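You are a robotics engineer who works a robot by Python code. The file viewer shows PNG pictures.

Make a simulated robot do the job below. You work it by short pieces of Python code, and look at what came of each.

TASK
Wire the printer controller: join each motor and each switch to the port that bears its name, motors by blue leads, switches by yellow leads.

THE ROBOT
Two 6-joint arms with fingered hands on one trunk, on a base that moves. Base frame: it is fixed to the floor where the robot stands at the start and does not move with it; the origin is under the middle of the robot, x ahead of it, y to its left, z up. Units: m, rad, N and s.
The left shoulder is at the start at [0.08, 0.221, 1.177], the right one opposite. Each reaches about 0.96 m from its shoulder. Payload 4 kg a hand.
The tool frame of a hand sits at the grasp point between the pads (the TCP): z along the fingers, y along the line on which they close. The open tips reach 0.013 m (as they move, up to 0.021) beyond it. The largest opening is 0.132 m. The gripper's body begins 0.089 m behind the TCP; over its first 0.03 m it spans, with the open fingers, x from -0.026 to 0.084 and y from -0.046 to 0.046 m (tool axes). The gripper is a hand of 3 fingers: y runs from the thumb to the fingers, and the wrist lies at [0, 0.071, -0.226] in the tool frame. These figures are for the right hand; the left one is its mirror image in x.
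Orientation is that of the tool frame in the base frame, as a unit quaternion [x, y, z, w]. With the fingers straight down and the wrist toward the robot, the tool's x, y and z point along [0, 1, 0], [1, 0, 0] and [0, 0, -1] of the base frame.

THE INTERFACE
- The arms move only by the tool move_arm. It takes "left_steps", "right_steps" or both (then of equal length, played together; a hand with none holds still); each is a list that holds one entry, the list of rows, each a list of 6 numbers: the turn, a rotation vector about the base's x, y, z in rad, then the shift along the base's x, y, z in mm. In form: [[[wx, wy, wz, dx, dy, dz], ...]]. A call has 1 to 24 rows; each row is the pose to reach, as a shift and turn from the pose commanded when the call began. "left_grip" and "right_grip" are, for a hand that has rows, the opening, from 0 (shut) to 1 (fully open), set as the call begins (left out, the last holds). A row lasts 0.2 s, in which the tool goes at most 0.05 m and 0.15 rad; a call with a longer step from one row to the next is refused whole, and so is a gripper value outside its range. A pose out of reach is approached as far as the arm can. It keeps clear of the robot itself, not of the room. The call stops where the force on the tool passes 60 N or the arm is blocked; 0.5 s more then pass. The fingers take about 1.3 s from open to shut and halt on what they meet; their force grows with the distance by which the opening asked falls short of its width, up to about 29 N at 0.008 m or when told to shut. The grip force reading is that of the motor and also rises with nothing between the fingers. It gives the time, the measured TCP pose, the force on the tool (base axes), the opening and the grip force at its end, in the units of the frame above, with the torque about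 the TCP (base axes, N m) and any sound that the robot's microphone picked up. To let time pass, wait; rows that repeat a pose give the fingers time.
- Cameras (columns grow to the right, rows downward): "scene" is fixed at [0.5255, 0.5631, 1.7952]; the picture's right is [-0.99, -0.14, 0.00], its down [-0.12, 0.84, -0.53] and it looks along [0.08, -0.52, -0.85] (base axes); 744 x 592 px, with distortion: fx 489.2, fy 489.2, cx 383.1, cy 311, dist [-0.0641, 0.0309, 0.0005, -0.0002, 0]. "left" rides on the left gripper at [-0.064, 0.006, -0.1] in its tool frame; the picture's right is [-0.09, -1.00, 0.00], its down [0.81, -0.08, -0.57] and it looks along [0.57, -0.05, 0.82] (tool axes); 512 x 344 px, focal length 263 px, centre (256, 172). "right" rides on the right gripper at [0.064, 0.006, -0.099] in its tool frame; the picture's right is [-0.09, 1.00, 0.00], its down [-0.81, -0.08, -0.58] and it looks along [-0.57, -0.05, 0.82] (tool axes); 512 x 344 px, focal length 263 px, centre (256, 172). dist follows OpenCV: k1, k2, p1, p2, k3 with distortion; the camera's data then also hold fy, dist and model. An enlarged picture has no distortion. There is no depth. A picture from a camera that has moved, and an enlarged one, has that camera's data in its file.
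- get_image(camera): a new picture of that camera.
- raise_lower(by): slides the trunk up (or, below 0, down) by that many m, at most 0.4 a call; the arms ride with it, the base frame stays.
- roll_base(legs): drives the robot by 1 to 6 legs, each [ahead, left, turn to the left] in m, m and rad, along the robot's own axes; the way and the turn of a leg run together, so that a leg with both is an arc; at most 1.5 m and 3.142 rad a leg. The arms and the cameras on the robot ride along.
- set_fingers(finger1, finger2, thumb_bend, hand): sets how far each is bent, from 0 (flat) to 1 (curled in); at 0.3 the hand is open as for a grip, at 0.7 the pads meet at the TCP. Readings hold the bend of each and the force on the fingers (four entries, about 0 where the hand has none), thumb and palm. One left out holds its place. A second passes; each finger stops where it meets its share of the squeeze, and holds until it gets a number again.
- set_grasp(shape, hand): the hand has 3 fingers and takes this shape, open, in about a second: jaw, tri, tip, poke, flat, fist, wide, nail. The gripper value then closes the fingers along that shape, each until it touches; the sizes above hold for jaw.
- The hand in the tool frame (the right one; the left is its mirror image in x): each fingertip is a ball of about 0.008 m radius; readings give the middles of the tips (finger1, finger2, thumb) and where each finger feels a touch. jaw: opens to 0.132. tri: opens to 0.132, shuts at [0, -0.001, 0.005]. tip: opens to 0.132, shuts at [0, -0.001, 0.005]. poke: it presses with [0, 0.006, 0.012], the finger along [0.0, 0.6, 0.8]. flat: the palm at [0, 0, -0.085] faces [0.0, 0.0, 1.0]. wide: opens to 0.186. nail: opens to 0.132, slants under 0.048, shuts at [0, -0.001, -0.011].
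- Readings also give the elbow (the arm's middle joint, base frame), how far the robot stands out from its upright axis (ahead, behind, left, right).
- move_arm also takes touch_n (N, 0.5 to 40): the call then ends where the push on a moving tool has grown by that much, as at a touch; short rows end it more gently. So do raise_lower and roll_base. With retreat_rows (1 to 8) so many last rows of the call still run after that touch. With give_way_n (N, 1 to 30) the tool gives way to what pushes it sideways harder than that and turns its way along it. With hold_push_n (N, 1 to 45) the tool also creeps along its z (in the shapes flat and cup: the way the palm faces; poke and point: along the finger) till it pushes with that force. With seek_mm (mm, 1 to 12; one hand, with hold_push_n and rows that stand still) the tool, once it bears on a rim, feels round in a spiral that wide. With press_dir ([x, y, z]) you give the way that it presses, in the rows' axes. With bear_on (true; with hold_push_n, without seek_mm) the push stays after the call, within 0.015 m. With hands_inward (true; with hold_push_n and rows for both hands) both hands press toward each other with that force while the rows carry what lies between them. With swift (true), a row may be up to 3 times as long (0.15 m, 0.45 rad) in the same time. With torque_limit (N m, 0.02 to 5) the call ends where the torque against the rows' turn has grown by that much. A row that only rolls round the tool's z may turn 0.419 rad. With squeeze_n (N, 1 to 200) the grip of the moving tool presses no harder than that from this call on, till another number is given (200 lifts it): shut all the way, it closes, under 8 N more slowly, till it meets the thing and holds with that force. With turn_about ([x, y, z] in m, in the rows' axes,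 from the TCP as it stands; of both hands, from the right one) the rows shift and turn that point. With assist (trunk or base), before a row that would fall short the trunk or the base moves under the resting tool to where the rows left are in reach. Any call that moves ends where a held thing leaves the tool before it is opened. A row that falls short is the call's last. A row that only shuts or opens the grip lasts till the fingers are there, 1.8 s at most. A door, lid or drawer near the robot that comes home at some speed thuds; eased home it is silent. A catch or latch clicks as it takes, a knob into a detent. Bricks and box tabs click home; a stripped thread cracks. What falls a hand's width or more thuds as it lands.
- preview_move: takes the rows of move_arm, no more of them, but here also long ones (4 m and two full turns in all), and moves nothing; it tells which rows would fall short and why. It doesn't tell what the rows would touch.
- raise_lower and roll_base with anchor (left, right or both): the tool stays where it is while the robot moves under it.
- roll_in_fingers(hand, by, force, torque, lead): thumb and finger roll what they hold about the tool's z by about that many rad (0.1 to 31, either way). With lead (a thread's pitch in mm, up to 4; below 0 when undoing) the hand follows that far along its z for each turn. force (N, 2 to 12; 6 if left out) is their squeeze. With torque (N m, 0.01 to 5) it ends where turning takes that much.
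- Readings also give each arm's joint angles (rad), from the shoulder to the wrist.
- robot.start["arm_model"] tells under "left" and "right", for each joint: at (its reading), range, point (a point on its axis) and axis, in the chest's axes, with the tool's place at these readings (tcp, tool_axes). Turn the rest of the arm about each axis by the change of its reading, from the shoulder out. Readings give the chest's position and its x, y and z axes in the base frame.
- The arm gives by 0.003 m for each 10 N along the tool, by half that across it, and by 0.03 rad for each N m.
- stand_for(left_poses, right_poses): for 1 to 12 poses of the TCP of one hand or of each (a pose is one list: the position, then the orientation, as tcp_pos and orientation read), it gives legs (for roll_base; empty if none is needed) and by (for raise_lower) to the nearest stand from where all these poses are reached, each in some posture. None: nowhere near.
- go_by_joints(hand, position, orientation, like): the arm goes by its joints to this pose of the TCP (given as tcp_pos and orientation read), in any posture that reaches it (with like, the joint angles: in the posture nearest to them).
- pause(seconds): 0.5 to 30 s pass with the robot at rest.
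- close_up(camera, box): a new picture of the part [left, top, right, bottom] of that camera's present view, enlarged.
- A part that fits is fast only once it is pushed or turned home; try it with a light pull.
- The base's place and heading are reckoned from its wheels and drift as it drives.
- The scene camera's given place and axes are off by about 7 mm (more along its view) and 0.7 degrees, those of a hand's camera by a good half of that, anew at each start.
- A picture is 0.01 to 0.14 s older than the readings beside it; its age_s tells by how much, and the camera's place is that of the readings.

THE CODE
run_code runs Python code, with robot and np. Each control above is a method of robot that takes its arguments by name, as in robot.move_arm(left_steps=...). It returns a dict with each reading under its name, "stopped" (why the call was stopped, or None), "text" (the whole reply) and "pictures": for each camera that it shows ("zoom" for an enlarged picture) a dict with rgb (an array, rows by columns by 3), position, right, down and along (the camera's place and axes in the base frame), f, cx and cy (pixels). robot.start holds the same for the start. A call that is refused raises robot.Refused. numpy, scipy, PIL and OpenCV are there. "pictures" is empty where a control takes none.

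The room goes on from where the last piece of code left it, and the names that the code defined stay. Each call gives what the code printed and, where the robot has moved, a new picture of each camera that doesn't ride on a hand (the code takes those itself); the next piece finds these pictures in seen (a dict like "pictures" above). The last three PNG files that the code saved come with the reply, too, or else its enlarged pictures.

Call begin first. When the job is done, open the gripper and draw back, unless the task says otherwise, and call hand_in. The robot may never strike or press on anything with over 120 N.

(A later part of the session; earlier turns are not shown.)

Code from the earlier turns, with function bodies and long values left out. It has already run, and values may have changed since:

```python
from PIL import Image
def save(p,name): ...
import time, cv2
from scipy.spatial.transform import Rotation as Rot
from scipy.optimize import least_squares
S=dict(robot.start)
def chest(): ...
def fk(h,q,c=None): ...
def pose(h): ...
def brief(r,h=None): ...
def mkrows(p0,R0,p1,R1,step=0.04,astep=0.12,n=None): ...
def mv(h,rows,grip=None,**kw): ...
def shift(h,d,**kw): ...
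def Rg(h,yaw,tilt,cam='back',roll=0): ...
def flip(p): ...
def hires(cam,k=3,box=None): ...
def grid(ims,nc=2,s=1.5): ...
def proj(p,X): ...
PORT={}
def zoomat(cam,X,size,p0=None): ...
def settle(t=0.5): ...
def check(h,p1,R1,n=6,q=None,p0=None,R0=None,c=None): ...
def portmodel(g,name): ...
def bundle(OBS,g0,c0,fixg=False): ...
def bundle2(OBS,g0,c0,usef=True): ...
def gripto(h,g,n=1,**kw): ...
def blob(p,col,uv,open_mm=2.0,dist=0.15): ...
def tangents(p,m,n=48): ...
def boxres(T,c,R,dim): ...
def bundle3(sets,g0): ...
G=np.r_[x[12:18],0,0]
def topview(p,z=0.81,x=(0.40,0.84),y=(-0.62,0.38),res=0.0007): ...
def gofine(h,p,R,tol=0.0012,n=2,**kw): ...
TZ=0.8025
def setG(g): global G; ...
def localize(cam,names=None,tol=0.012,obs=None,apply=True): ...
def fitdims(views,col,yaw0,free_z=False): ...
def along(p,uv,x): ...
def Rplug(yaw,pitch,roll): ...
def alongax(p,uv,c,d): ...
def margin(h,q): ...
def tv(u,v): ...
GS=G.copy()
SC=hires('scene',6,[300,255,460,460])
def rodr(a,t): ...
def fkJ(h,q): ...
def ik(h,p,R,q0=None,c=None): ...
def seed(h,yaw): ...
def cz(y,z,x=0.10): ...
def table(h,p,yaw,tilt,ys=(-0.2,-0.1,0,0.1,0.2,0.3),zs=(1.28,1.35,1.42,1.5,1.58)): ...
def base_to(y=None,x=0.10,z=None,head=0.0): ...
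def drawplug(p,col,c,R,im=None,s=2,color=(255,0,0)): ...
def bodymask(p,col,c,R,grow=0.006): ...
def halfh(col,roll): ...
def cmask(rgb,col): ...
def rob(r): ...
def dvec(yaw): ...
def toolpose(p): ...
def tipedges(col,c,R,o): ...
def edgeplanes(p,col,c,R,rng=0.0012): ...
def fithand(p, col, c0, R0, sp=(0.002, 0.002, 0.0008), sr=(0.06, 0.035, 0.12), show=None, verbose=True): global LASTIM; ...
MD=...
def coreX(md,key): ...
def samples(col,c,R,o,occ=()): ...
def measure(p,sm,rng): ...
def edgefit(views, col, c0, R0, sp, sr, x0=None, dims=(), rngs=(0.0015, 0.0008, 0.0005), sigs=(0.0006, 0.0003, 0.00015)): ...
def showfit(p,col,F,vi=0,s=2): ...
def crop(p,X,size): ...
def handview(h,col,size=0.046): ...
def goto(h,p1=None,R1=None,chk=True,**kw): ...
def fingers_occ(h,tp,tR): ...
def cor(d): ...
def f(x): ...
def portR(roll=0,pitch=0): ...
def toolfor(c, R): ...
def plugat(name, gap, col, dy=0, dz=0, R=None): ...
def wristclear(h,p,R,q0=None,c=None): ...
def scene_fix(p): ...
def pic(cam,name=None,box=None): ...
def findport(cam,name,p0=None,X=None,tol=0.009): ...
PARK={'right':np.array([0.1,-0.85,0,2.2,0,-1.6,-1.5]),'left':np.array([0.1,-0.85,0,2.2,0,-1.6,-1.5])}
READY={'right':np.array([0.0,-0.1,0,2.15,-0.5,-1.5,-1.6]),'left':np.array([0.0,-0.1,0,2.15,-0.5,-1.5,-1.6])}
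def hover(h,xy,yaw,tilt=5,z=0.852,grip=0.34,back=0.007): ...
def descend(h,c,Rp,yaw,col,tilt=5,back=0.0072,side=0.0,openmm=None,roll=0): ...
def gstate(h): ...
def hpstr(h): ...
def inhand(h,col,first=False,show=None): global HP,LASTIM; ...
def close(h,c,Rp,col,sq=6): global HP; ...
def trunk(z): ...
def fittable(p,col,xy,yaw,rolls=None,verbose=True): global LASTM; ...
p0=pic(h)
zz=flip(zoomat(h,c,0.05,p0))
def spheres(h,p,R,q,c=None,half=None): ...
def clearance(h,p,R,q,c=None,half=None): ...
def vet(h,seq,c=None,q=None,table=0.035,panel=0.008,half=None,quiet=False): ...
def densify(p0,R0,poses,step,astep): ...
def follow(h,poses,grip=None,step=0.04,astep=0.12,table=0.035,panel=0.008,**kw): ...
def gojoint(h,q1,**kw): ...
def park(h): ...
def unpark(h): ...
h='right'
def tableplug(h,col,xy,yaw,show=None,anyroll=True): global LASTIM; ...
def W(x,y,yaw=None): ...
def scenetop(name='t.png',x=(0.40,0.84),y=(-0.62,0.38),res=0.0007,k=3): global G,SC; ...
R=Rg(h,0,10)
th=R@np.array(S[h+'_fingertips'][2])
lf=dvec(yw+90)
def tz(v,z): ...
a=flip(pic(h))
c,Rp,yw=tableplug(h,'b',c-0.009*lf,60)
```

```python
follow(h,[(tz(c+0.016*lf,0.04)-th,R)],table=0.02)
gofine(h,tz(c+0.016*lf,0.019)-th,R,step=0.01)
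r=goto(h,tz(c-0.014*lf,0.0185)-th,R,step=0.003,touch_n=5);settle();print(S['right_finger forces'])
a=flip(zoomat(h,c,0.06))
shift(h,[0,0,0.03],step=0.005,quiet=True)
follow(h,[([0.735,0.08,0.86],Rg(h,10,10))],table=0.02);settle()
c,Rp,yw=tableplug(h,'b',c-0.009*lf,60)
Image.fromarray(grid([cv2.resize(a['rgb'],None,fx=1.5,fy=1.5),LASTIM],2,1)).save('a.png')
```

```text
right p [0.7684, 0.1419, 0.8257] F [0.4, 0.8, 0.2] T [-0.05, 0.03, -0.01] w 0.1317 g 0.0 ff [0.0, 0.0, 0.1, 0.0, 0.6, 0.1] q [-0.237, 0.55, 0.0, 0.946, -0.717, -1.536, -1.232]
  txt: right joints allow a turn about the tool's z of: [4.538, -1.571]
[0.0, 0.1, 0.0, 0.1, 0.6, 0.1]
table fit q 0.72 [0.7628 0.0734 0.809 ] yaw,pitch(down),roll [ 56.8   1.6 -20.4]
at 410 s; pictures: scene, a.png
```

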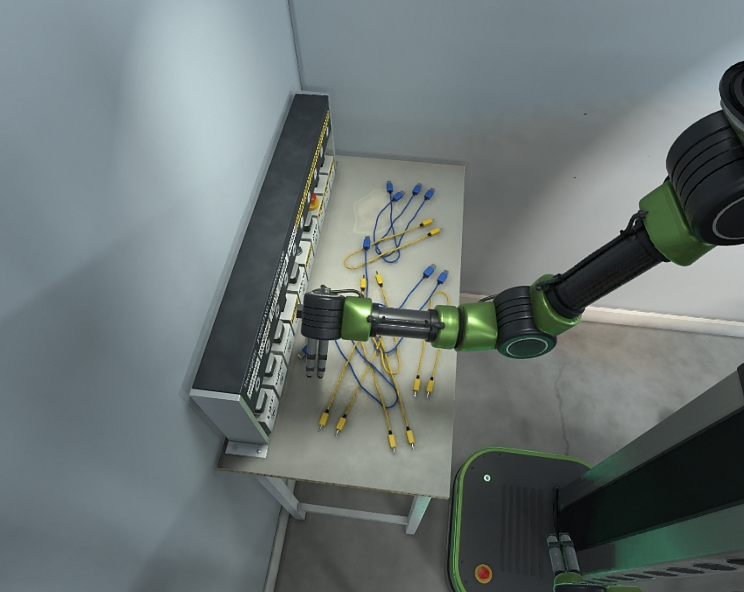

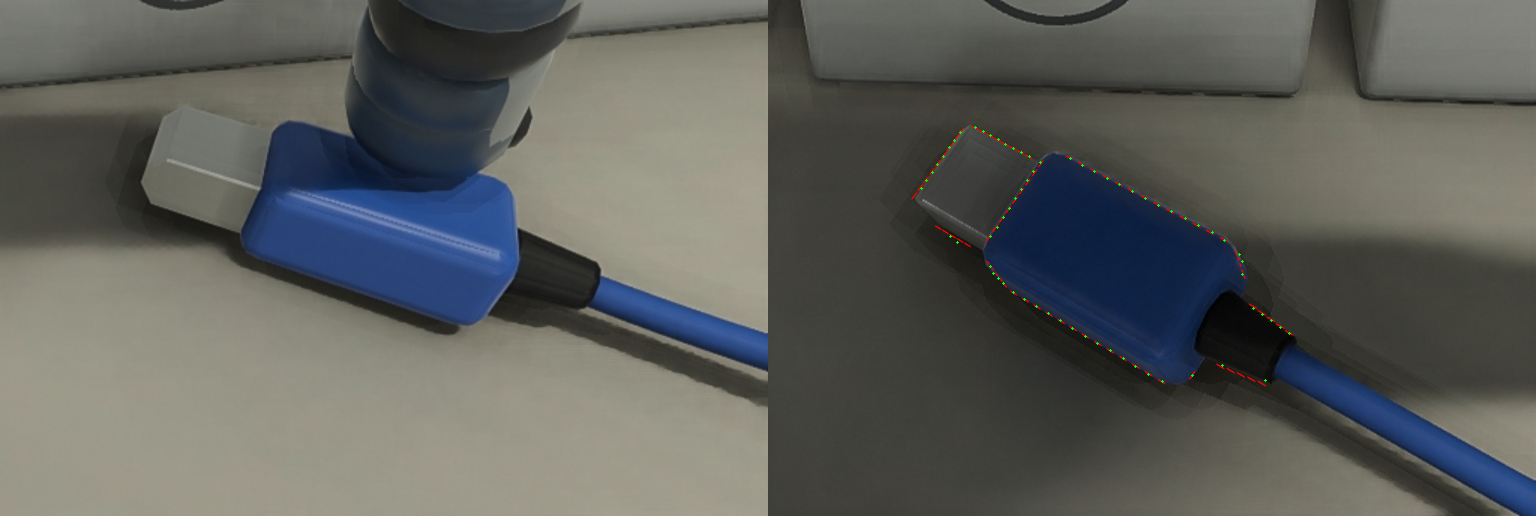

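```python
def descend(h,c,Rp,yaw,col,tilt=5,back=0.004,side=0.0,openmm=None,roll=0,hyaw=None,fix=True,tn=1.5):
    R=Rg(h,yaw if hyaw is None else hyaw,tilt,roll=roll)
    tgt=c-back*dvec(yaw)+side*R[:,1];tgt[2]=TZ+0.0315+0.02*abs(np.sin(np.radians(roll)))
    tgt[:2]+=(-R[:,2]*0.007)[:2]-(-Rg(h,yaw,tilt)[:,2]*0.007)[:2]
    g=(openmm or (26 if col=='b' else 23))/132
    p0,R0=pose(h)
    follow(h,[(np.r_[tgt[:2],max(p0[2],TZ+0.045)],R)],grip=g,table=0.015,panel=0.002)
    low=tgt.copy();low[2]=TZ+0.014;vet(h,[(low,R)],table=-1,panel=0.001)
    gofine(h,tgt,R,tol=0.0007,n=2,step=0.01)
    goto(h,np.r_[tgt[:2],tgt[2]-0.008],R,step=0.004,quiet=True,touch_n=3);settle()
    e=(tgt-pose(h)[0])*1000
    r=mv(h,[[0,0,0,e[0]*min(1,k/2),e[1]*min(1,k/2),-1.2*k] for k in range(1,16)],touch_n=tn);settle()
    e=(tgt-pose(h)[0])*1000
    if fix and np.hypot(*e[:2])>1.0 and r['stopped']:
        mv(h,[[0,0,0,0,0,2],[0,0,0,e[0],e[1],2],[0,0,0,e[0],e[1],2]]);r=mv(h,[[0,0,0,0,0,-1.*k] for k in range(1,7)],touch_n=tn);settle();e=(tgt-pose(h)[0])*1000
    print('down: err',e[:2].round(1),'z-TZ %.1f'%((pose(h)[0][2]-TZ)*1000),'F',S[h+'_mean force'],S[h+'_finger forces'],'touched' if r['stopped'] else 'NO TOUCH')
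descend(h,c,Rp,yw,'b',roll=-8,hyaw=52,openmm=28)
a=flip(zoomat(h,c,0.05))
F=close(h,c,Rp,'b',6)
Image.fromarray(grid([cv2.resize(a['rgb'],None,fx=1.5,fy=1.5),LASTIM],2,1)).save('a.png')
```

```text
Traceback (most recent call last):
  File "code64", line 18, in <module>
    descend(h,c,Rp,yw,'b',roll=-8,hyaw=52,openmm=28)
    ~~~~~~~^^^^^^^^^^^^^^^^^^^^^^^^^^^^^^^^^^^^^^^^^
  File "code64", line 8, in descend
    follow(h,[(np.r_[tgt[:2],max(p0[2],TZ+0.045)],R)],grip=g,table=0.015,panel=0.002)
    ~~~~~~^^^^^^^^^^^^^^^^^^^^^^^^^^^^^^^^^^^^^^^^^^^^^^^^^^^^^^^^^^^^^^^^^^^^^^^^^^^
  File "code61", line 39, in follow
    vet(h,seq,table=table,panel=panel,half=None if grip is None else max(grip*.066,S[h+'_width']/2)+.008)
    ~~~^^^^^^^^^^^^^^^^^^^^^^^^^^^^^^^^^^^^^^^^^^^^^^^^^^^^^^^^^^^^^^^^^^^^^^^^^^^^^^^^^^^^^^^^^^^^^^^^^^
  File "code61", line 28, in vet
    if bad: raise RuntimeError('too close %s %s'%(h,bad))
            ^^^^^^^^^^^^^^^^^^^^^^^^^^^^^^^^^^^^^^^^^^^^^
RuntimeError: too close right {'panel': np.float64(-0.012)}
at 410 s; pictures: none, as the robot has not moved
```

```python
gripto(h,28/132)
descend(h,c,Rp,yw,'b',roll=-8,hyaw=52,openmm=28)
a=flip(zoomat(h,c,0.05))
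F=close(h,c,Rp,'b',6)
Image.fromarray(grid([cv2.resize(a['rgb'],None,fx=1.5,fy=1.5),LASTIM],2,1)).save('a.png')
```

```text
down: err [-0.7 -0.1] z-TZ 24.0 F [-0.96, 0.28, 0.07] [0.0, 0.1, 0.1, 0.0, 0.8, 0.1] touched
t 421.3 w 0.0001 ff [0.0, 0.0, 0.1, 0.0, 0.2, 0.1] tips [[0.0119, 0.0063, 0.0064], [-0.0119, 0.0058, 0.0059], [-0.0002, -0.0076, 0.0041]] touch [None, None, [-0.0033, -0.0562, -0.0342]]
q 0.47 n 19 in hand: fwd,left,up [  0.8  -0.5 -17.2] yaw 6.3 pitch(down) 6.1 roll -11.7
at 421 s; pictures: scene, a.png
```

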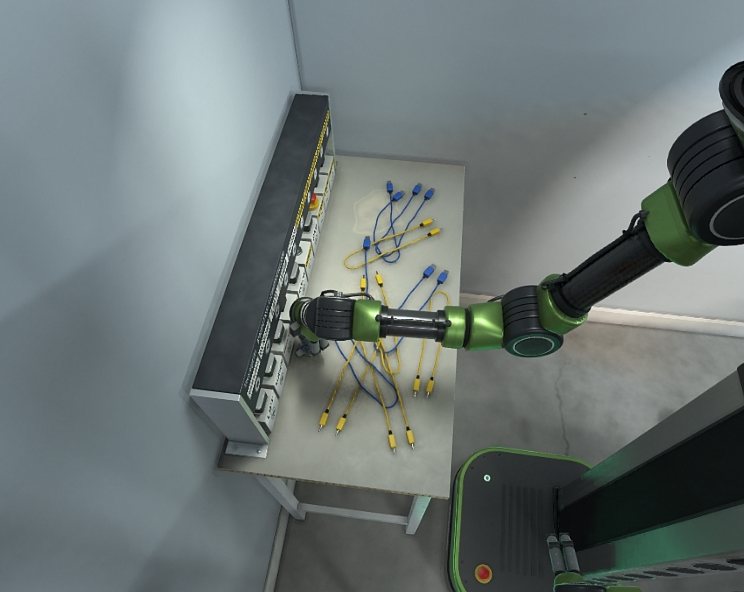

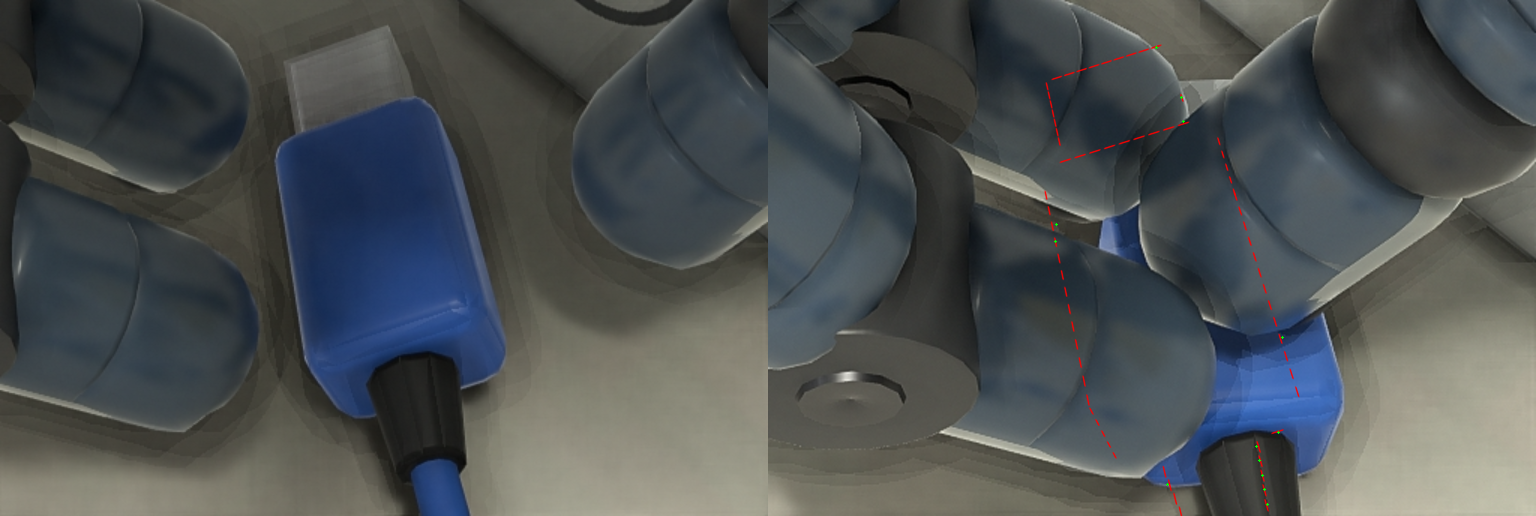

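```python
def spheres(h,p,R,q,c=None,half=None):
    s=1 if h=='right' else -1
    w=(S[h+'_width']/2+0.008) if half is None else half
    kn=w*0.55+0.035
    L=[((x,y,z),r) for x in(-.012,.012) for(y,z),r in(((w,.005),.009),((kn,-.036),.011),((.035,-.085),.012))]
    L+=[((0,-w,.004),.009),((0,-kn,-.036),.012),((0,-.035,-.085),.013),((0,-.015,-.112),.028),((0,.015,-.112),.028),((0,.01,-.15),.03),((0,.04,-.19),.032),((s*.07,.006,-.112),.022)]
    X=[p+R@np.array(a) for a,r in L];rad=[r for a,r in L]
    c=chest() if c is None else c
    _,_,_,P,A=fkJ(h,q);P=P@c[1].T+c[0];a=c[1]@A[4]
    for k in(-.012,.012):X.append(P[4]+k*a);rad.append(.040)
    for k in np.linspace(0.15,1,5):X.append(P[4]+(P[2]-P[4])*k);rad.append(.048+.02*(k==1))
    return np.array(X),np.array(rad)
mv(h,[[0,0,0,-2,1,0]])
r=mv(h,[[0,0,0,0,0,-0.7*k] for k in range(1,9)],touch_n=1.5);settle();print(pose(h)[0],S[h+'_mean force'],S[h+'_finger forces'],S[h+'_touch'])
r=mv(h,[[0,0,-0.03*k,-1.8*k,0.8*k,0] for k in range(1,13)],touch_n=6);settle();print(pose(h)[0],S[h+'_mean force'],S[h+'_finger forces'])
shift(h,[0,0,0.028],step=0.005,quiet=True);gripto(h,0.36);settle()
c,Rp,yw=tableplug(h,'b',pose(h)[0]+[0.004,-0.003,0],40,'a.png')
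```

```text
[0.7579 0.0733 0.8263] [-0.1, 0.19, 0.4] [0.0, 0.0, 0.0, 0.0, 0.0, 0.1] [None, None, [-0.0033, -0.0562, -0.0342]]
[0.7362 0.083  0.8257] [-0.09, 0.08, -0.16] [0.0, 0.0, 0.0, 0.0, 0.1, 0.0]
table fit q 0.70 [0.7631 0.0711 0.8117] yaw,pitch(down),roll [51.7  2.6 27.7]
at 431 s; pictures: scene, a.png
```

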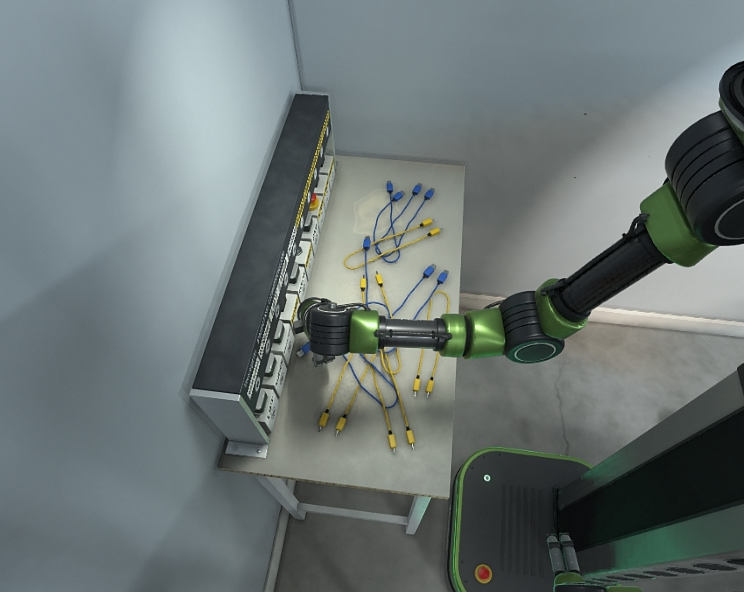

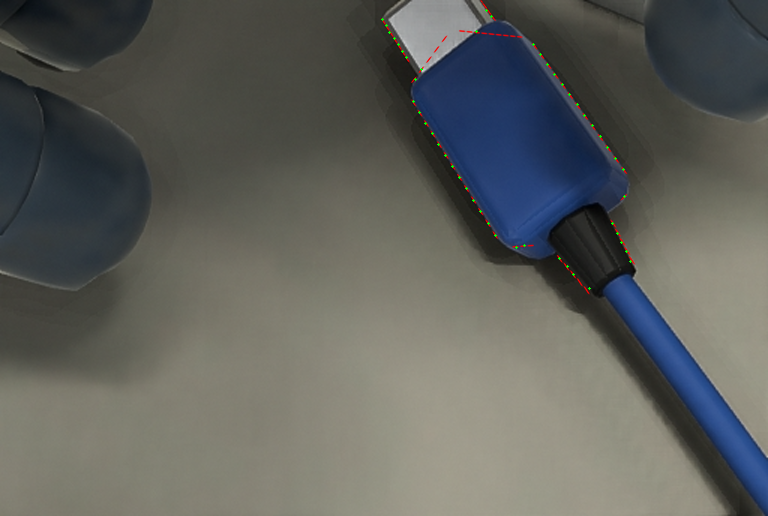

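```python
gofine(h,np.array([0.755,0.067,0.853]),Rg(h,30,6),tol=0.003)
c,Rp,yw=tableplug(h,'b',c,52);a0=LASTIM
gripto(h,33/132)
descend(h,c,Rp,yw,'b',roll=-6,hyaw=33,openmm=33,back=0.003,tn=2.5)
a=flip(zoomat(h,c,0.05))
r=gripto(h,0.0,squeeze_n=6);settle();gstate(h)
tp,tR=pose(h);HP=(tR.T@(c-tp),tR.T@Rplug(np.radians(33),0,np.radians(-15)));HP[0][1]=0
inhand(h,'b',first=True)
Image.fromarray(grid([a0,cv2.resize(a['rgb'],None,fx=1.5,fy=1.5),LASTIM],2,1)).save('a.png')
```

```text
table fit q 0.66 [0.7641 0.0716 0.812 ] yaw,pitch(down),roll [52.1  4.  23.9]
down: err [0.5 0.1] z-TZ 15.9 F [-0.29, 0.05, 0.4] [0.3, 0.1, 0.0, 0.0, 0.0, 0.0] touched
t 443.9 w 0.014 ff [2.3, 3.3, 0.0, 0.0, 5.4, 0.0] tips [[0.013, 0.0149, 0.0056], [-0.0113, 0.0153, 0.0047], [-0.0004, -0.016, 0.004]] touch [[0.0097, 0.0083, 0.0039], [-0.0112, 0.0092, 0.0062], [0.0003, -0.0087, 0.0053]]
q 0.64 n 64 in hand: fwd,left,up [ 3.1 -1.4 -6.8] yaw -0.6 pitch(down) 8.2 roll -12.7
at 444 s; pictures: scene, a.png
```

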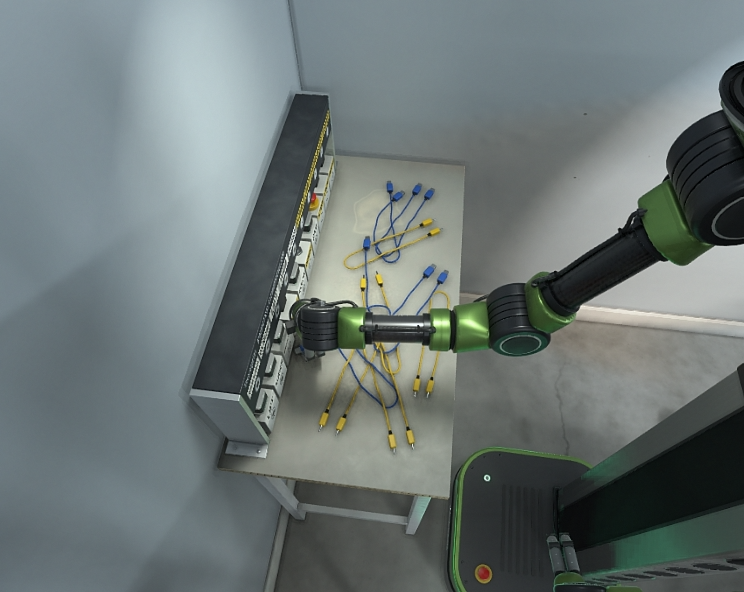

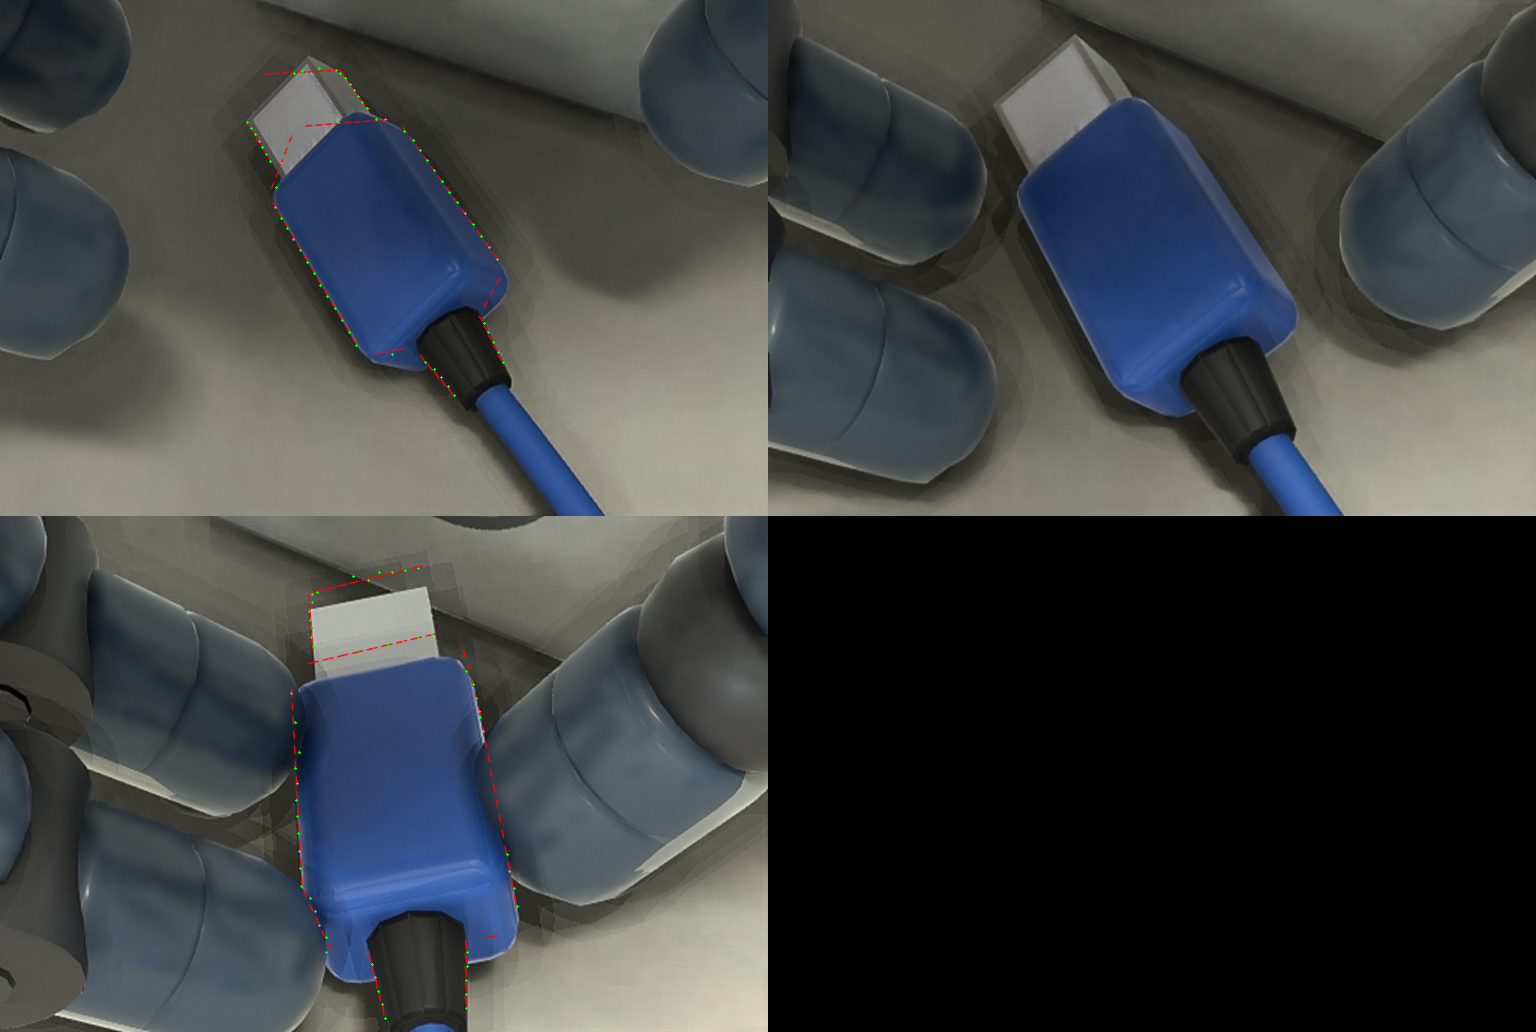

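```python
def measure(p,sm,rng):
    if 'g' not in p: p['g']=cv2.GaussianBlur(np.sqrt(p['rgb'].astype(np.float32))*16,(0,0),0.8)
    g=p['g'];Rc=np.array([p['right'],p['down'],p['along']]).T;out=[];H,W_=g.shape[:2]
    if not sm:return out
    Xw=np.array([s[1] for s in sm]);A=proj(p,Xw);Tn=proj(p,Xw+1e-3*np.array([s[2] for s in sm]))-A;N=proj(p,Xw+1e-3*np.array([s[3] for s in sm]))-A
    z=(Xw.mean(0)-p['position'])@p['along'];n_=max(2.5,rng*p['f']/z);ss=np.arange(-n_,n_+.01,0.5);mm=1e-3*p['f']/z
    m=p.get('mask')
    for s,a,t_,nn in zip(sm,A,Tn,N):
        if not(4<a[0]<W_-4 and 4<a[1]<H-4):continue
        t_=t_/np.linalg.norm(t_);e=np.array([-t_[1],t_[0]]);e*=np.sign(e@nn)
        pts=(a+np.arange(-3,4)[:,None,None]*t_+ss[None,:,None]*e).astype(np.float32)
        pr=cv2.remap(g,pts[...,0],pts[...,1],cv2.INTER_LINEAR,borderMode=cv2.BORDER_REPLICATE).mean(0)
        gr=np.linalg.norm(pr[2:]-pr[:-2],axis=1)
        i=np.nonzero((gr[1:-1]>=gr[:-2])&(gr[1:-1]>gr[2:])&(gr[1:-1]>max(2.5,0.2*gr.max())))[0]+1
        if len(i)==0: out.append((s[0],None,None,None,None));continue
        qs=a+ss[i+1][:,None]*e
        ns=np.c_[np.tile(e*p['f'],(len(i),1)),([p['cx'],p['cy']]-qs)@e]@Rc.T;ns/=np.linalg.norm(ns,axis=1)[:,None]
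        w=np.minimum(1,gr[i]/gr.max())**.35*np.minimum(1,gr[i]/16)**.7
        if m is not None:
            def at(d):
                u=np.clip((qs+e*d*mm).round().astype(int),0,[W_-1,H-1]);return m[u[:,1],u[:,0]]>0
            if s[0][0]=='B': w=w*np.where(at(-1.1)|at(-.5),1,.3)*np.where(at(.45),.3,1)
            else: w=w*np.where(at(-.5),.3,1)
        out.append((s[0],ns,w,qs,p['position']))
    return out
_SPH=Rot.random(60,random_state=1).apply([0,0,1.]);_SG=np.array([[a,b,c_] for a in(-1,1) for b in(-1,1) for c_ in(-1,1)])
def hullmask(p,col,c,R,grow=0.):
    md=MD[col];pts=((_SG*(np.array([md['L'],md['W'],md['H']])/2-md['r']))[:,None]+_SPH[None]*(md['r']+grow)).reshape(-1,3)
    m=np.zeros(p['rgb'].shape[:2],np.uint8);cv2.fillConvexPoly(m,cv2.convexHull(proj(p,c+pts@R.T).astype(np.int32)),1);return m
def robustfit(p,occ,col,c0,R0,sp,sr,rolls,pitches=(0,),keep=5,cfun=None):
    m=bodymask(p,col,c0,R0,0.009);p['mask']=m;T=tangents(p,m,40);sp=np.array(sp);sr=np.array(sr);md=MD[col];dim=[md['L'],md['W'],md['H'],md['r']]
    cands=[]
    for ro in rolls:
        for pi in pitches:
            def f(x):
                r=boxres(T,c0+R0@x[:3],R0@cv2.Rodrigues(x[3:])[0],dim)/3e-4
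                return np.r_[np.where(r>0,np.sqrt(np.log1p(r*r))*.7,rob(r)),x[:3]/sp,(x[3]-ro)/.05,(x[4]-pi)/.03,x[5]/sr[2]]
            s=least_squares(f,np.r_[0,0,0,ro,pi,0],x_scale=[1e-3]*3+[.05]*3,max_nfev=15);cands.append((s.cost,s.x))
    cands.sort(key=lambda t:t[0]);Fs=[]
    for cost,x in cands[:keep]:
        F=edgefit([(p,occ)],col,c0,R0,sp,sr,x0=x)
        F['out']=(m&(1-hullmask(p,col,F['c'],F['R'],0.0004))).sum()/m.sum();F['tot']-=300*F['out'];Fs.append(F)
    return max(Fs,key=lambda F:F['tot'])
def inhand(h,col,first=False,show=None):
    global HP,LASTIM,LASTZ
    zz,c0,R0,occ,tp,tR=handview(h,col,0.05);LASTZ=zz
    if first: F=robustfit(zz,occ,col,c0,R0,(.003,.002,.001),(.2 if col=='b' else .6,.07,.15),(-.25,-.12,0,.12,.25) if col=='b' else(-.6,-.3,0,.3,.6),(-.1,0,.1),keep=8)
    else: F=robustfit(zz,occ,col,c0,R0,(.0015,.001,.0007),(.08 if col=='b' else .25,.04,.06),(-.06,0,.06),(-.05,0,.05),keep=4)
    HP=(tR.T@(F['c']-tp),tR.T@F['R'])
    print('q %.2f n %d out %.3f'%(F['q'],F['n'],F['out']),hpstr(h));LASTIM=showfit(zz,col,F,s=1.5)
    if show:Image.fromarray(LASTIM).save(show)
    return F
def tableplug(h,col,xy,yaw,show=None):
    global LASTIM,LASTZ
    p0=pic(h);tp,tR=toolpose(p0);occ=fingers_occ(h,tp,tR)
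    for it in range(2):
        zz=flip(zoomat(h,np.r_[xy[:2],TZ+.006]+dvec(yaw)*.003,0.066,p0))
        c,R=fittable(zz,col,xy,yaw,verbose=False);far=np.linalg.norm(c[:2]-xy[:2])>0.007;xy=c;yaw=np.degrees(np.arctan2(R[1,0],R[0,0]))
        if not far:break
    Fs=[];zz['mask']=m=LASTM;LASTZ=zz
    for r0 in np.radians(([0,-20,20,-40,40,-65,65,90] if col=='b' else [0,-15,15,-30,30,45])):
        c1,R1=fittable(zz,col,c,yaw,rolls=(r0,),verbose=False) if r0 else (c,Rplug(np.radians(yaw),0,0))
        c1=c1.copy();c1[2]=TZ+halfh(col,r0)
        F=edgefit([(zz,occ)],col,c1,Rplug(np.arctan2(R1[1,0],R1[0,0]),0,r0),(.002,.002,.0006),(.1,.03,.08))
        F['out']=(m&(1-hullmask(zz,col,F['c'],F['R'],0.0004))).sum()/m.sum();F['tot']-=300*F['out'];Fs.append(F)
        if r0==0 and F['q']>0.8:break
    F=max(Fs,key=lambda F:F['tot']+(1.5 if F is Fs[0] else 0))
    e=np.degrees(Rot.from_matrix(F['R']).as_euler('ZYX'));print('table fit q %.2f out %.3f'%(F['q'],F['out']),F['c'],'yaw,pitch(down),roll',e.round(1))
    LASTIM=showfit(zz,col,F,s=1.5)
    if show:Image.fromarray(LASTIM).save(show)
    return F['c'],F['R'],e[0]
t=time.time();inhand(h,'b',first=True);a=LASTIM;print(time.time()-t)
mv(h,[[0,0,0,0,0,3*k] for k in range(1,7)])
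follow(h,[([0.735,0.08,0.84],Rg(h,5,5))],table=0.01,panel=0.001,step=0.01,astep=0.06);settle();gstate(h);inhand(h,'b',first=True)
Image.fromarray(grid([a,LASTIM],2,1)).save('a.png')
```

```text
q 0.71 n 62 out 0.014 in hand: fwd,left,up [-0.2 -1.3 -5.8] yaw -0.8 pitch(down) 8.1 roll -11.7
3.8308238983154297
t 448.3 w 0.0144 ff [1.9, 3.6, 0.0, 0.0, 5.5, 0.0] tips [[0.0123, 0.014, 0.004], [-0.0115, 0.0139, 0.0053], [-0.0004, -0.016, 0.004]] touch [[0.0106, 0.0081, 0.0045], [-0.0113, 0.0079, 0.0055], [-0.0003, -0.0094, 0.0047]]
q 0.62 n 56 out 0.000 in hand: fwd,left,up [ 0.2 -2.1 -6.1] yaw -0.9 pitch(down) 6.3 roll -10.0
at 448 s; pictures: scene, a.png
```

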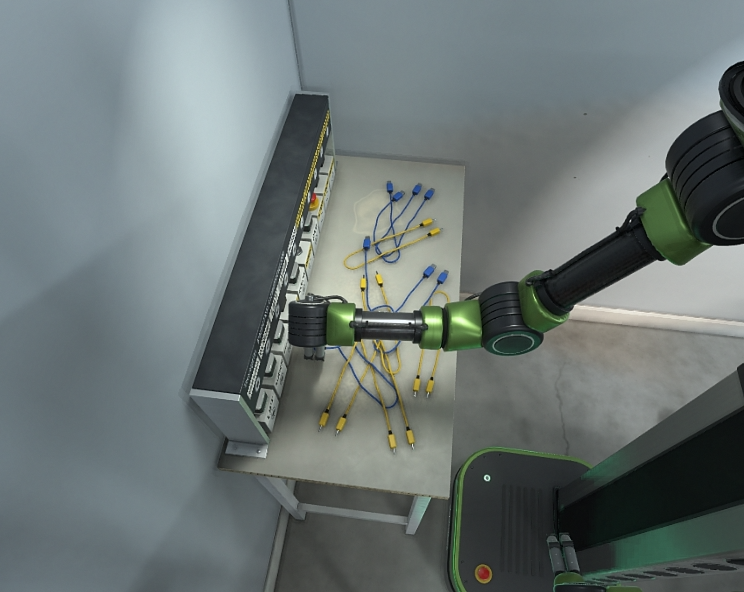

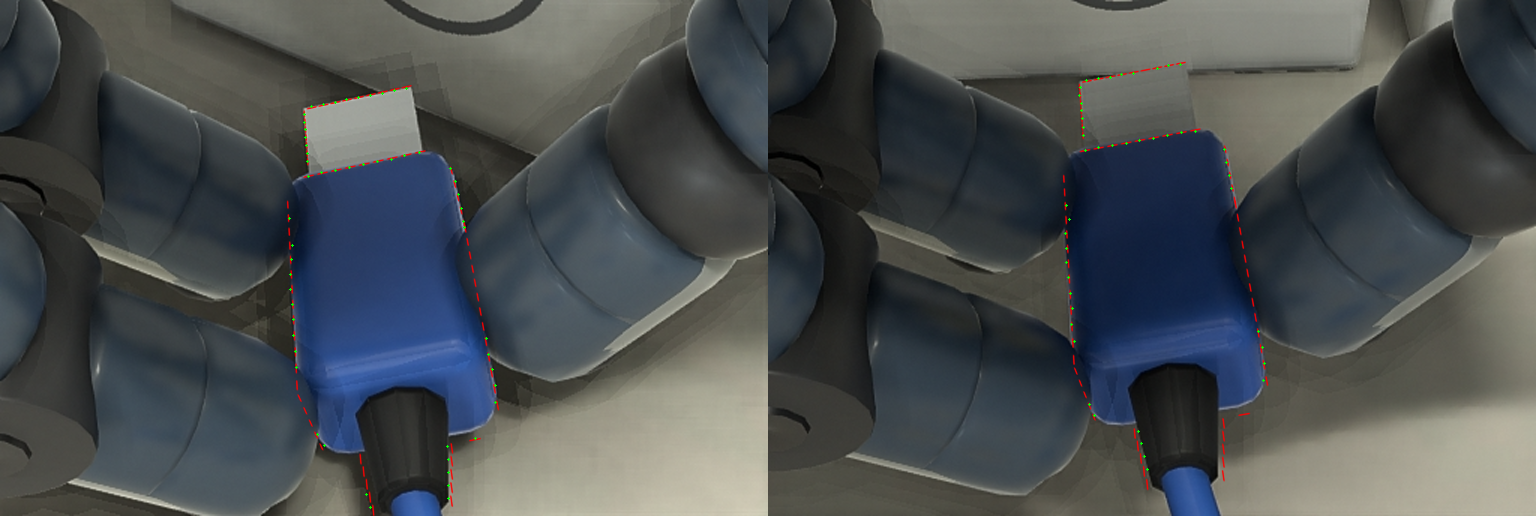

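```python
def relport(h,name,tol=0.008):
    o=findport(h,name,tol=tol)
    return None if o is None else o['X']
def tipstate(h,col,Xp=None,name=None):
    p0=pic(h);tp,tR=toolpose(p0);c=tp+tR@HP[0];R=tR@HP[1];tip=c+R[:,0]*MD[col]['t']
    R0=portR();e=R0.T@(tip-Xp);a=np.degrees(Rot.from_matrix(R0.T@R).as_euler('ZYX'))
    return e,a,tp,tR
def wantR(col,pitch=0.,yaw=0.,h=None,roll=None):
    R=Rplug(G[2]+np.radians(yaw),np.radians(pitch),0)
    if col=='y':
        # free roll: choose it so that the hand has the given roll
        ro=Rot.from_matrix(Rg(h,0,0)@HP[1]).as_euler('ZYX')[2]
        R=Rplug(G[2]+np.radians(yaw),np.radians(pitch),ro+np.radians(roll or 0))
    return R
def align(h,col,name,gap,R,n=4,tol=0.0004,dy=0,dz=0,Xp=None):
    global XP
    for i in range(n+1):
        X=relport(h,name)
        if X is not None: Xp=X
        elif Xp is None: Xp=PORT[name].copy()
        e,a,tp,tR=tipstate(h,col,Xp);XP=Xp
        print('  seen' if X is not None else '  UNSEEN',((Xp-PORT[name])*1000).round(1),'tip rel',(e*1000).round(1),'ypr',a.round(1))
        if i==n or(np.abs(e[1:]-[dy,dz]).max()<tol and abs(e[0]+gap)<0.0015 and Rot.from_matrix(R@(tR@HP[1]).T).magnitude()<0.015):break
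        p1,R1=toolfor(Xp+portR()@[-gap,dy,dz]-R[:,0]*MD[col]['t'],R)
        rows=mkrows(tp,tR,p1,R1,0.008,0.05);r=mv(h,rows+[rows[-1]]);settle()
        if r['stopped']:brief(r,h);raise RuntimeError('stopped')
    return e
R0h=Rg(h,0,0);e=Rot.from_matrix(R0h@HP[1]).as_euler('ZYX');e[1]=np.radians(6);HP=(HP[0],R0h.T@Rot.from_euler('ZYX',e).as_matrix())
Rw=wantR('b',pitch=1.0)
pf,Rf=toolfor(*plugat('lSHOULDER',-0.008,'b',R=Rw));print(wristclear(h,pf,Rf))
p1,R1=toolfor(*plugat('lSHOULDER',0.035,'b',dz=0.015,R=Rw));follow(h,[(p1,R1)],table=0.01,step=0.01,astep=0.06);settle()
localize(h,['lLIFT','lAUGER','lSHOULDER','lHOME','lELBOW','lPROBE'],tol=.006)
align(h,'b','lSHOULDER',0.012,Rw)
inhand(h,'b');save(flip(hires(h,3,[130,100,390,300])),'a.png')
```

```text
{'e': np.float64(0.0), 'm': np.float64(0.55), 'wrist': np.float64(0.0097), 'wz': np.float64(1.065), 'palm': np.float64(0.0071), 'q': array([-0.06,  0.57,  0.  ,  0.97, -0.53, -1.45, -1.46])}
loc 2 ports; d [ 0.0009  0.0009  0.0009 -0.0003 -0.      0.      0.    ] med res mm 0.0
  seen [-0.   0.8  0.2] tip rel [-32.9  -0.3  15.2] ypr [ 0.1 -0.9  0.1]
  seen [ 0.  -0.2  1.5] tip rel [-11.8   0.8  -0.4] ypr [ 0.1 -1.1  0.2]
  seen [ 0.  -0.6  0.7] tip rel [-12.9  -0.8   0.5] ypr [-0.2 -0.8 -0.3]
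  seen [-0.   0.4 -0.2] tip rel [-12.    0.2  -0.5] ypr [-0.2 -0.9 -0.3]
  seen [-0.   0.3  1.2] tip rel [-10.7  -0.2  -0.6] ypr [ 0.3 -1.2  0.2]
q 0.63 n 69 out 0.002 in hand: fwd,left,up [-0.1 -2.  -6.2] yaw -0.7 pitch(down) 7.4 roll -5.7
at 455 s; pictures: scene, a.png
```

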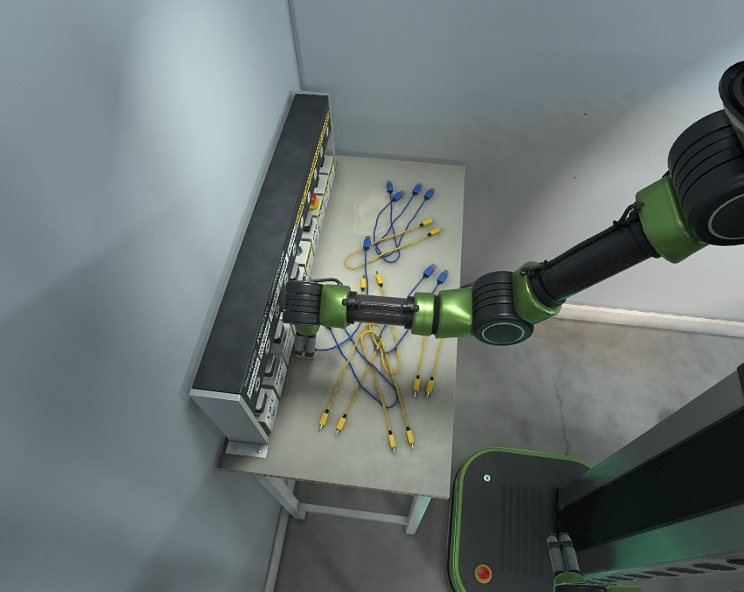

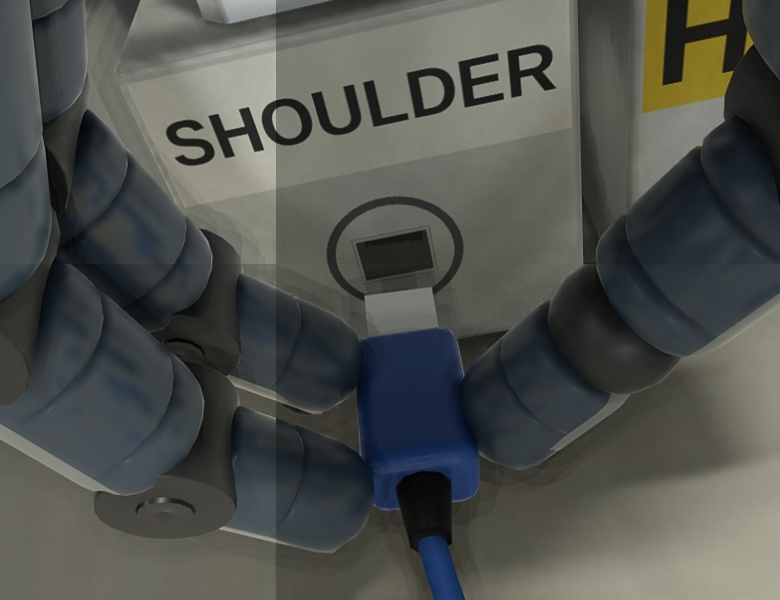

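```python
align(h,'b','lSHOULDER',0.012,Rw,n=1);inhand(h,'b');e=align(h,'b','lSHOULDER',0.012,Rw,n=2)
def push(h,dist,tn,lat=(0,0),step=1.0,**kw):
    R0=portR();n=min(24,int(np.ceil(dist/step)));rows=[]
    for k in range(1,n+1): rows.append([0,0,0]+list(R0@[dist*k/n,lat[0]*min(1,k/2),lat[1]*min(1,k/2)]))
    r=mv(h,rows,touch_n=tn,**kw);f=S[h+'_wrist_force'];settle()
    snd=[l for l in r['text'].split('\n') if 'heard' in l]
    e,a,_,_=tipstate(h,COL,XP)
    print('push','stop' if r['stopped'] else 'full',snd,'tip',(e*1000).round(1),'F',S[h+'_mean force'],'ff',S[h+'_finger forces'],'w',S[h+'_width'],'touch',S.get(h+'_touch'))
    return r,e
COL='b'
r,e=push(h,21,4,lat=-e[1:]*1000*0.7)
inhand(h,'b');print(tipstate(h,'b',XP)[:2]);Image.fromarray(LASTIM).save('a.png')
```

```text
seen [-0.   0.3  1.2] tip rel [-11.    0.   -1.3] ypr [0.8 0.1 4.4]
  seen [ 0.  -0.1  0.1] tip rel [-14.1   0.2   1.8] ypr [-0.1 -0.8  0.2]
q 0.62 n 70 out 0.003 in hand: fwd,left,up [ 0.3 -1.9 -6.7] yaw -0.1 pitch(down) 7.5 roll -4.9
  seen [ 0.  -0.1  0.1] tip rel [-13.6   0.6   1.4] ypr [ 0.4 -0.8  0.9]
  seen [ 0.  -0.5  0.1] tip rel [-10.6  -0.   -0.9] ypr [-0.  -1.  -0.1]
  seen [-0.   0.6  1.4] tip rel [-12.1  -0.4   0.2] ypr [ 0.1 -0.9 -0.2]
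push stop [] tip [ 3.4 -1.2 -0.1] F [-0.89, 0.28, 0.61] ff [1.8, 4.2, 0.0, 0.1, 5.8, 0.0] w 0.0149 touch [[0.0095, 0.008, 0.0042], [-0.0107, 0.0085, 0.0043], [0.0004, -0.0091, 0.0043]]
q 0.73 n 68 out 0.008 in hand: fwd,left,up [ 0.9 -1.5 -6.4] yaw -1.4 pitch(down) 10.0 roll -7.2
(array([ 0.0039, -0.0013, -0.001 ]), array([-0.9276,  1.6164, -2.2254]))
at 464 s; pictures: scene, a.png
```

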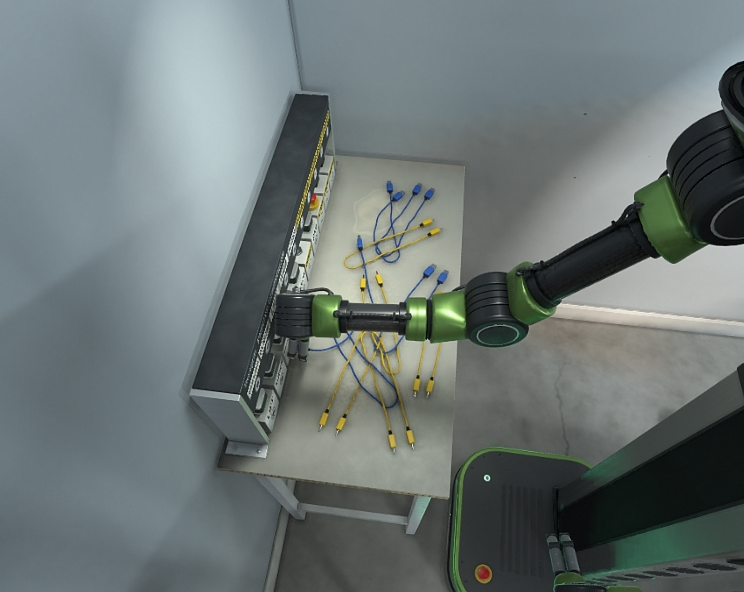

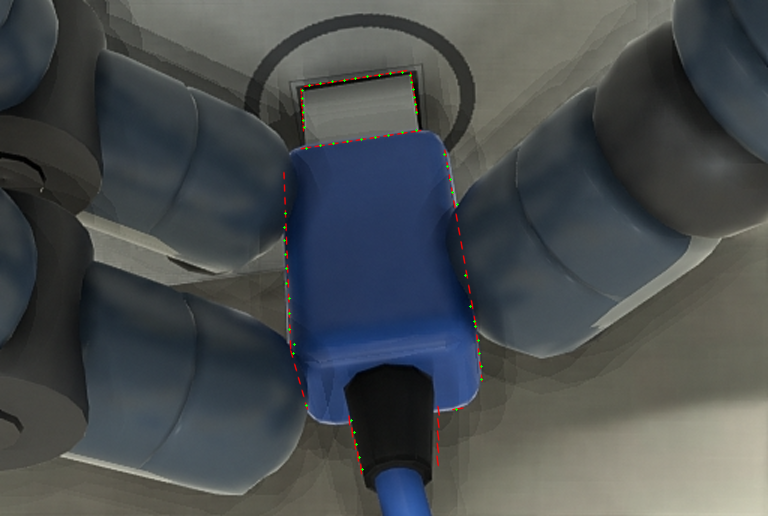

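```python
gripto(h,0.0,squeeze_n=10)
r,e=push(h,9,8,step=0.6)
a=flip(zoomat(h,XP-[0.012,0,0],0.055));save(a,'a.png');print(r['text'][-400:])
```

```text
push stop [] tip [ 7.8  0.3 -1.8] F [-3.89, 0.14, 0.15] ff [3.5, 5.7, 0.0, 0.0, 8.9, 0.1] w 0.0146 touch [[0.0098, 0.0077, 0.0043], [-0.011, 0.008, 0.0042], [0.0002, -0.0083, 0.0042]]
own, up): [-0.664, 0.176]
robot x, y, heading: [0.1018, 0.3015, -0.001]
stands out: [0.698, 0.29, 0.298, 0.299]
chest position: [0.0997, 0.3013, 1.4104]
chest axes: [[1.0, -0.0031, -0.0009], [0.0031, 1.0, -0.0001], [0.0009, 0.0001, 1.0]]
stopped in row 15 (right hand): the force on the tool changed by as much as was asked; the commanded pose now lies on the row's line, as far along as the tool got
at 469 s; pictures: scene, a.png
```

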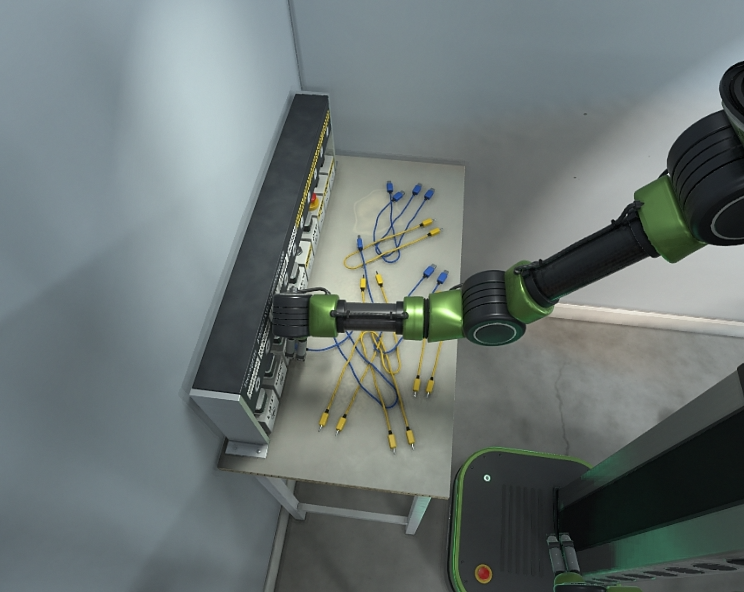

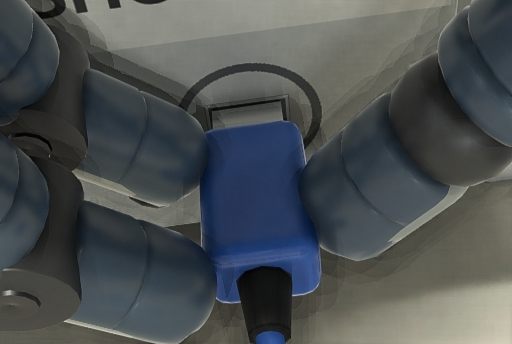

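```python
def along_n(h,mm,n=1,**kw):
    v=portR()[:,0]*mm;return mv(h,[[0,0,0]+list(v*k/n) for k in range(1,n+1)],**kw)
along_n(h,-0.8);gripto(h,21/132);settle()
a=flip(zoomat(h,XP-[0.012,0,0],0.055))
along_n(h,-6,3);settle();gstate(h)
b=flip(zoomat(h,XP-[0.012,0,0],0.055))
Image.fromarray(grid([a['rgb'],b['rgb']],2,1.5)).save('a.png')
```

```text
t 472.4 w 0.0223 ff [0.0, 0.1, 0.0, 0.0, 0.0, 0.1] tips [[0.0117, 0.0194, 0.005], [-0.0121, 0.0179, 0.0052], [-0.0002, -0.0199, 0.0042]] touch [[0.0099, 0.0077, 0.0038], [-0.012, 0.008, 0.0035], [0.0001, -0.0092, 0.0041]]
at 472 s; pictures: scene, a.png
```

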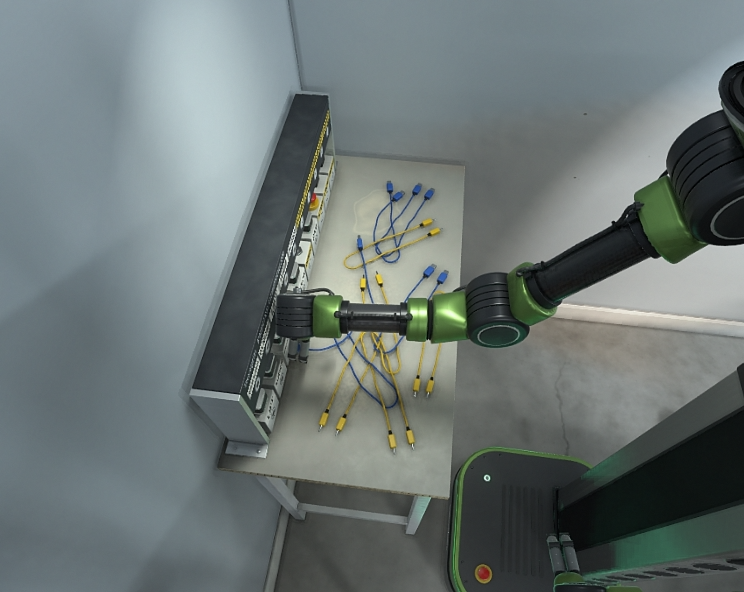

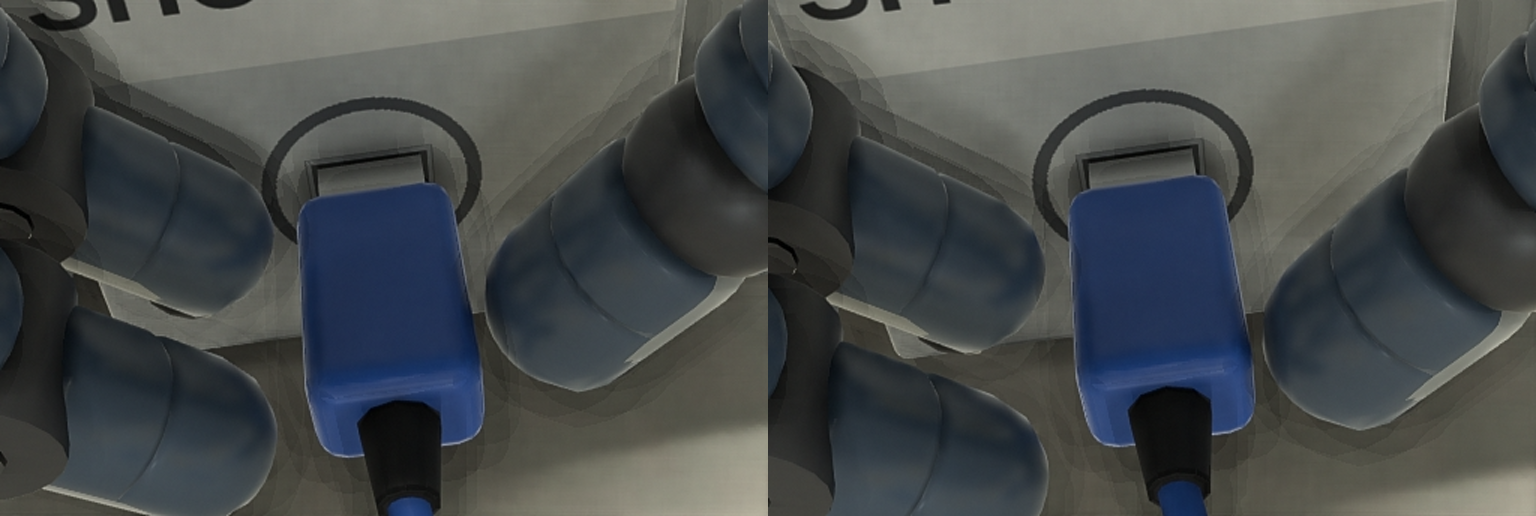

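```python
mv(h,[[0,0,0,0,0,-1.0]]);gripto(h,0.0,squeeze_n=10);settle();gstate(h)
HP=(HP[0]+HP[1][:,0]*0.0065,HP[1])
r,e=push(h,10,14,step=0.6)
a=flip(zoomat(h,XP-[0.012,0,0],0.055));save(a,'a.png')
```

```text
t 474.4 w 0.0128 ff [3.6, 2.3, 0.0, 0.0, 6.2, 0.0] tips [[0.0126, 0.0082, 0.0051], [-0.0115, 0.0143, 0.0043], [-0.0003, -0.0156, 0.0031]] touch [[0.0098, 0.0029, 0.0059], [-0.012, 0.0079, 0.0042], [0.0002, -0.0088, 0.0038]]
push full ['heard: snap'] tip [13.3 -1.5 -2.7] F [-9.66, -1.25, 1.08] ff [8.3, 3.3, 0.1, 0.0, 9.9, 0.0] w 0.0128 touch [[0.0092, 0.0049, 0.0064], [-0.0123, 0.0071, 0.0037], [-0.0002, -0.0096, 0.0042]]
at 479 s; pictures: scene, a.png
```

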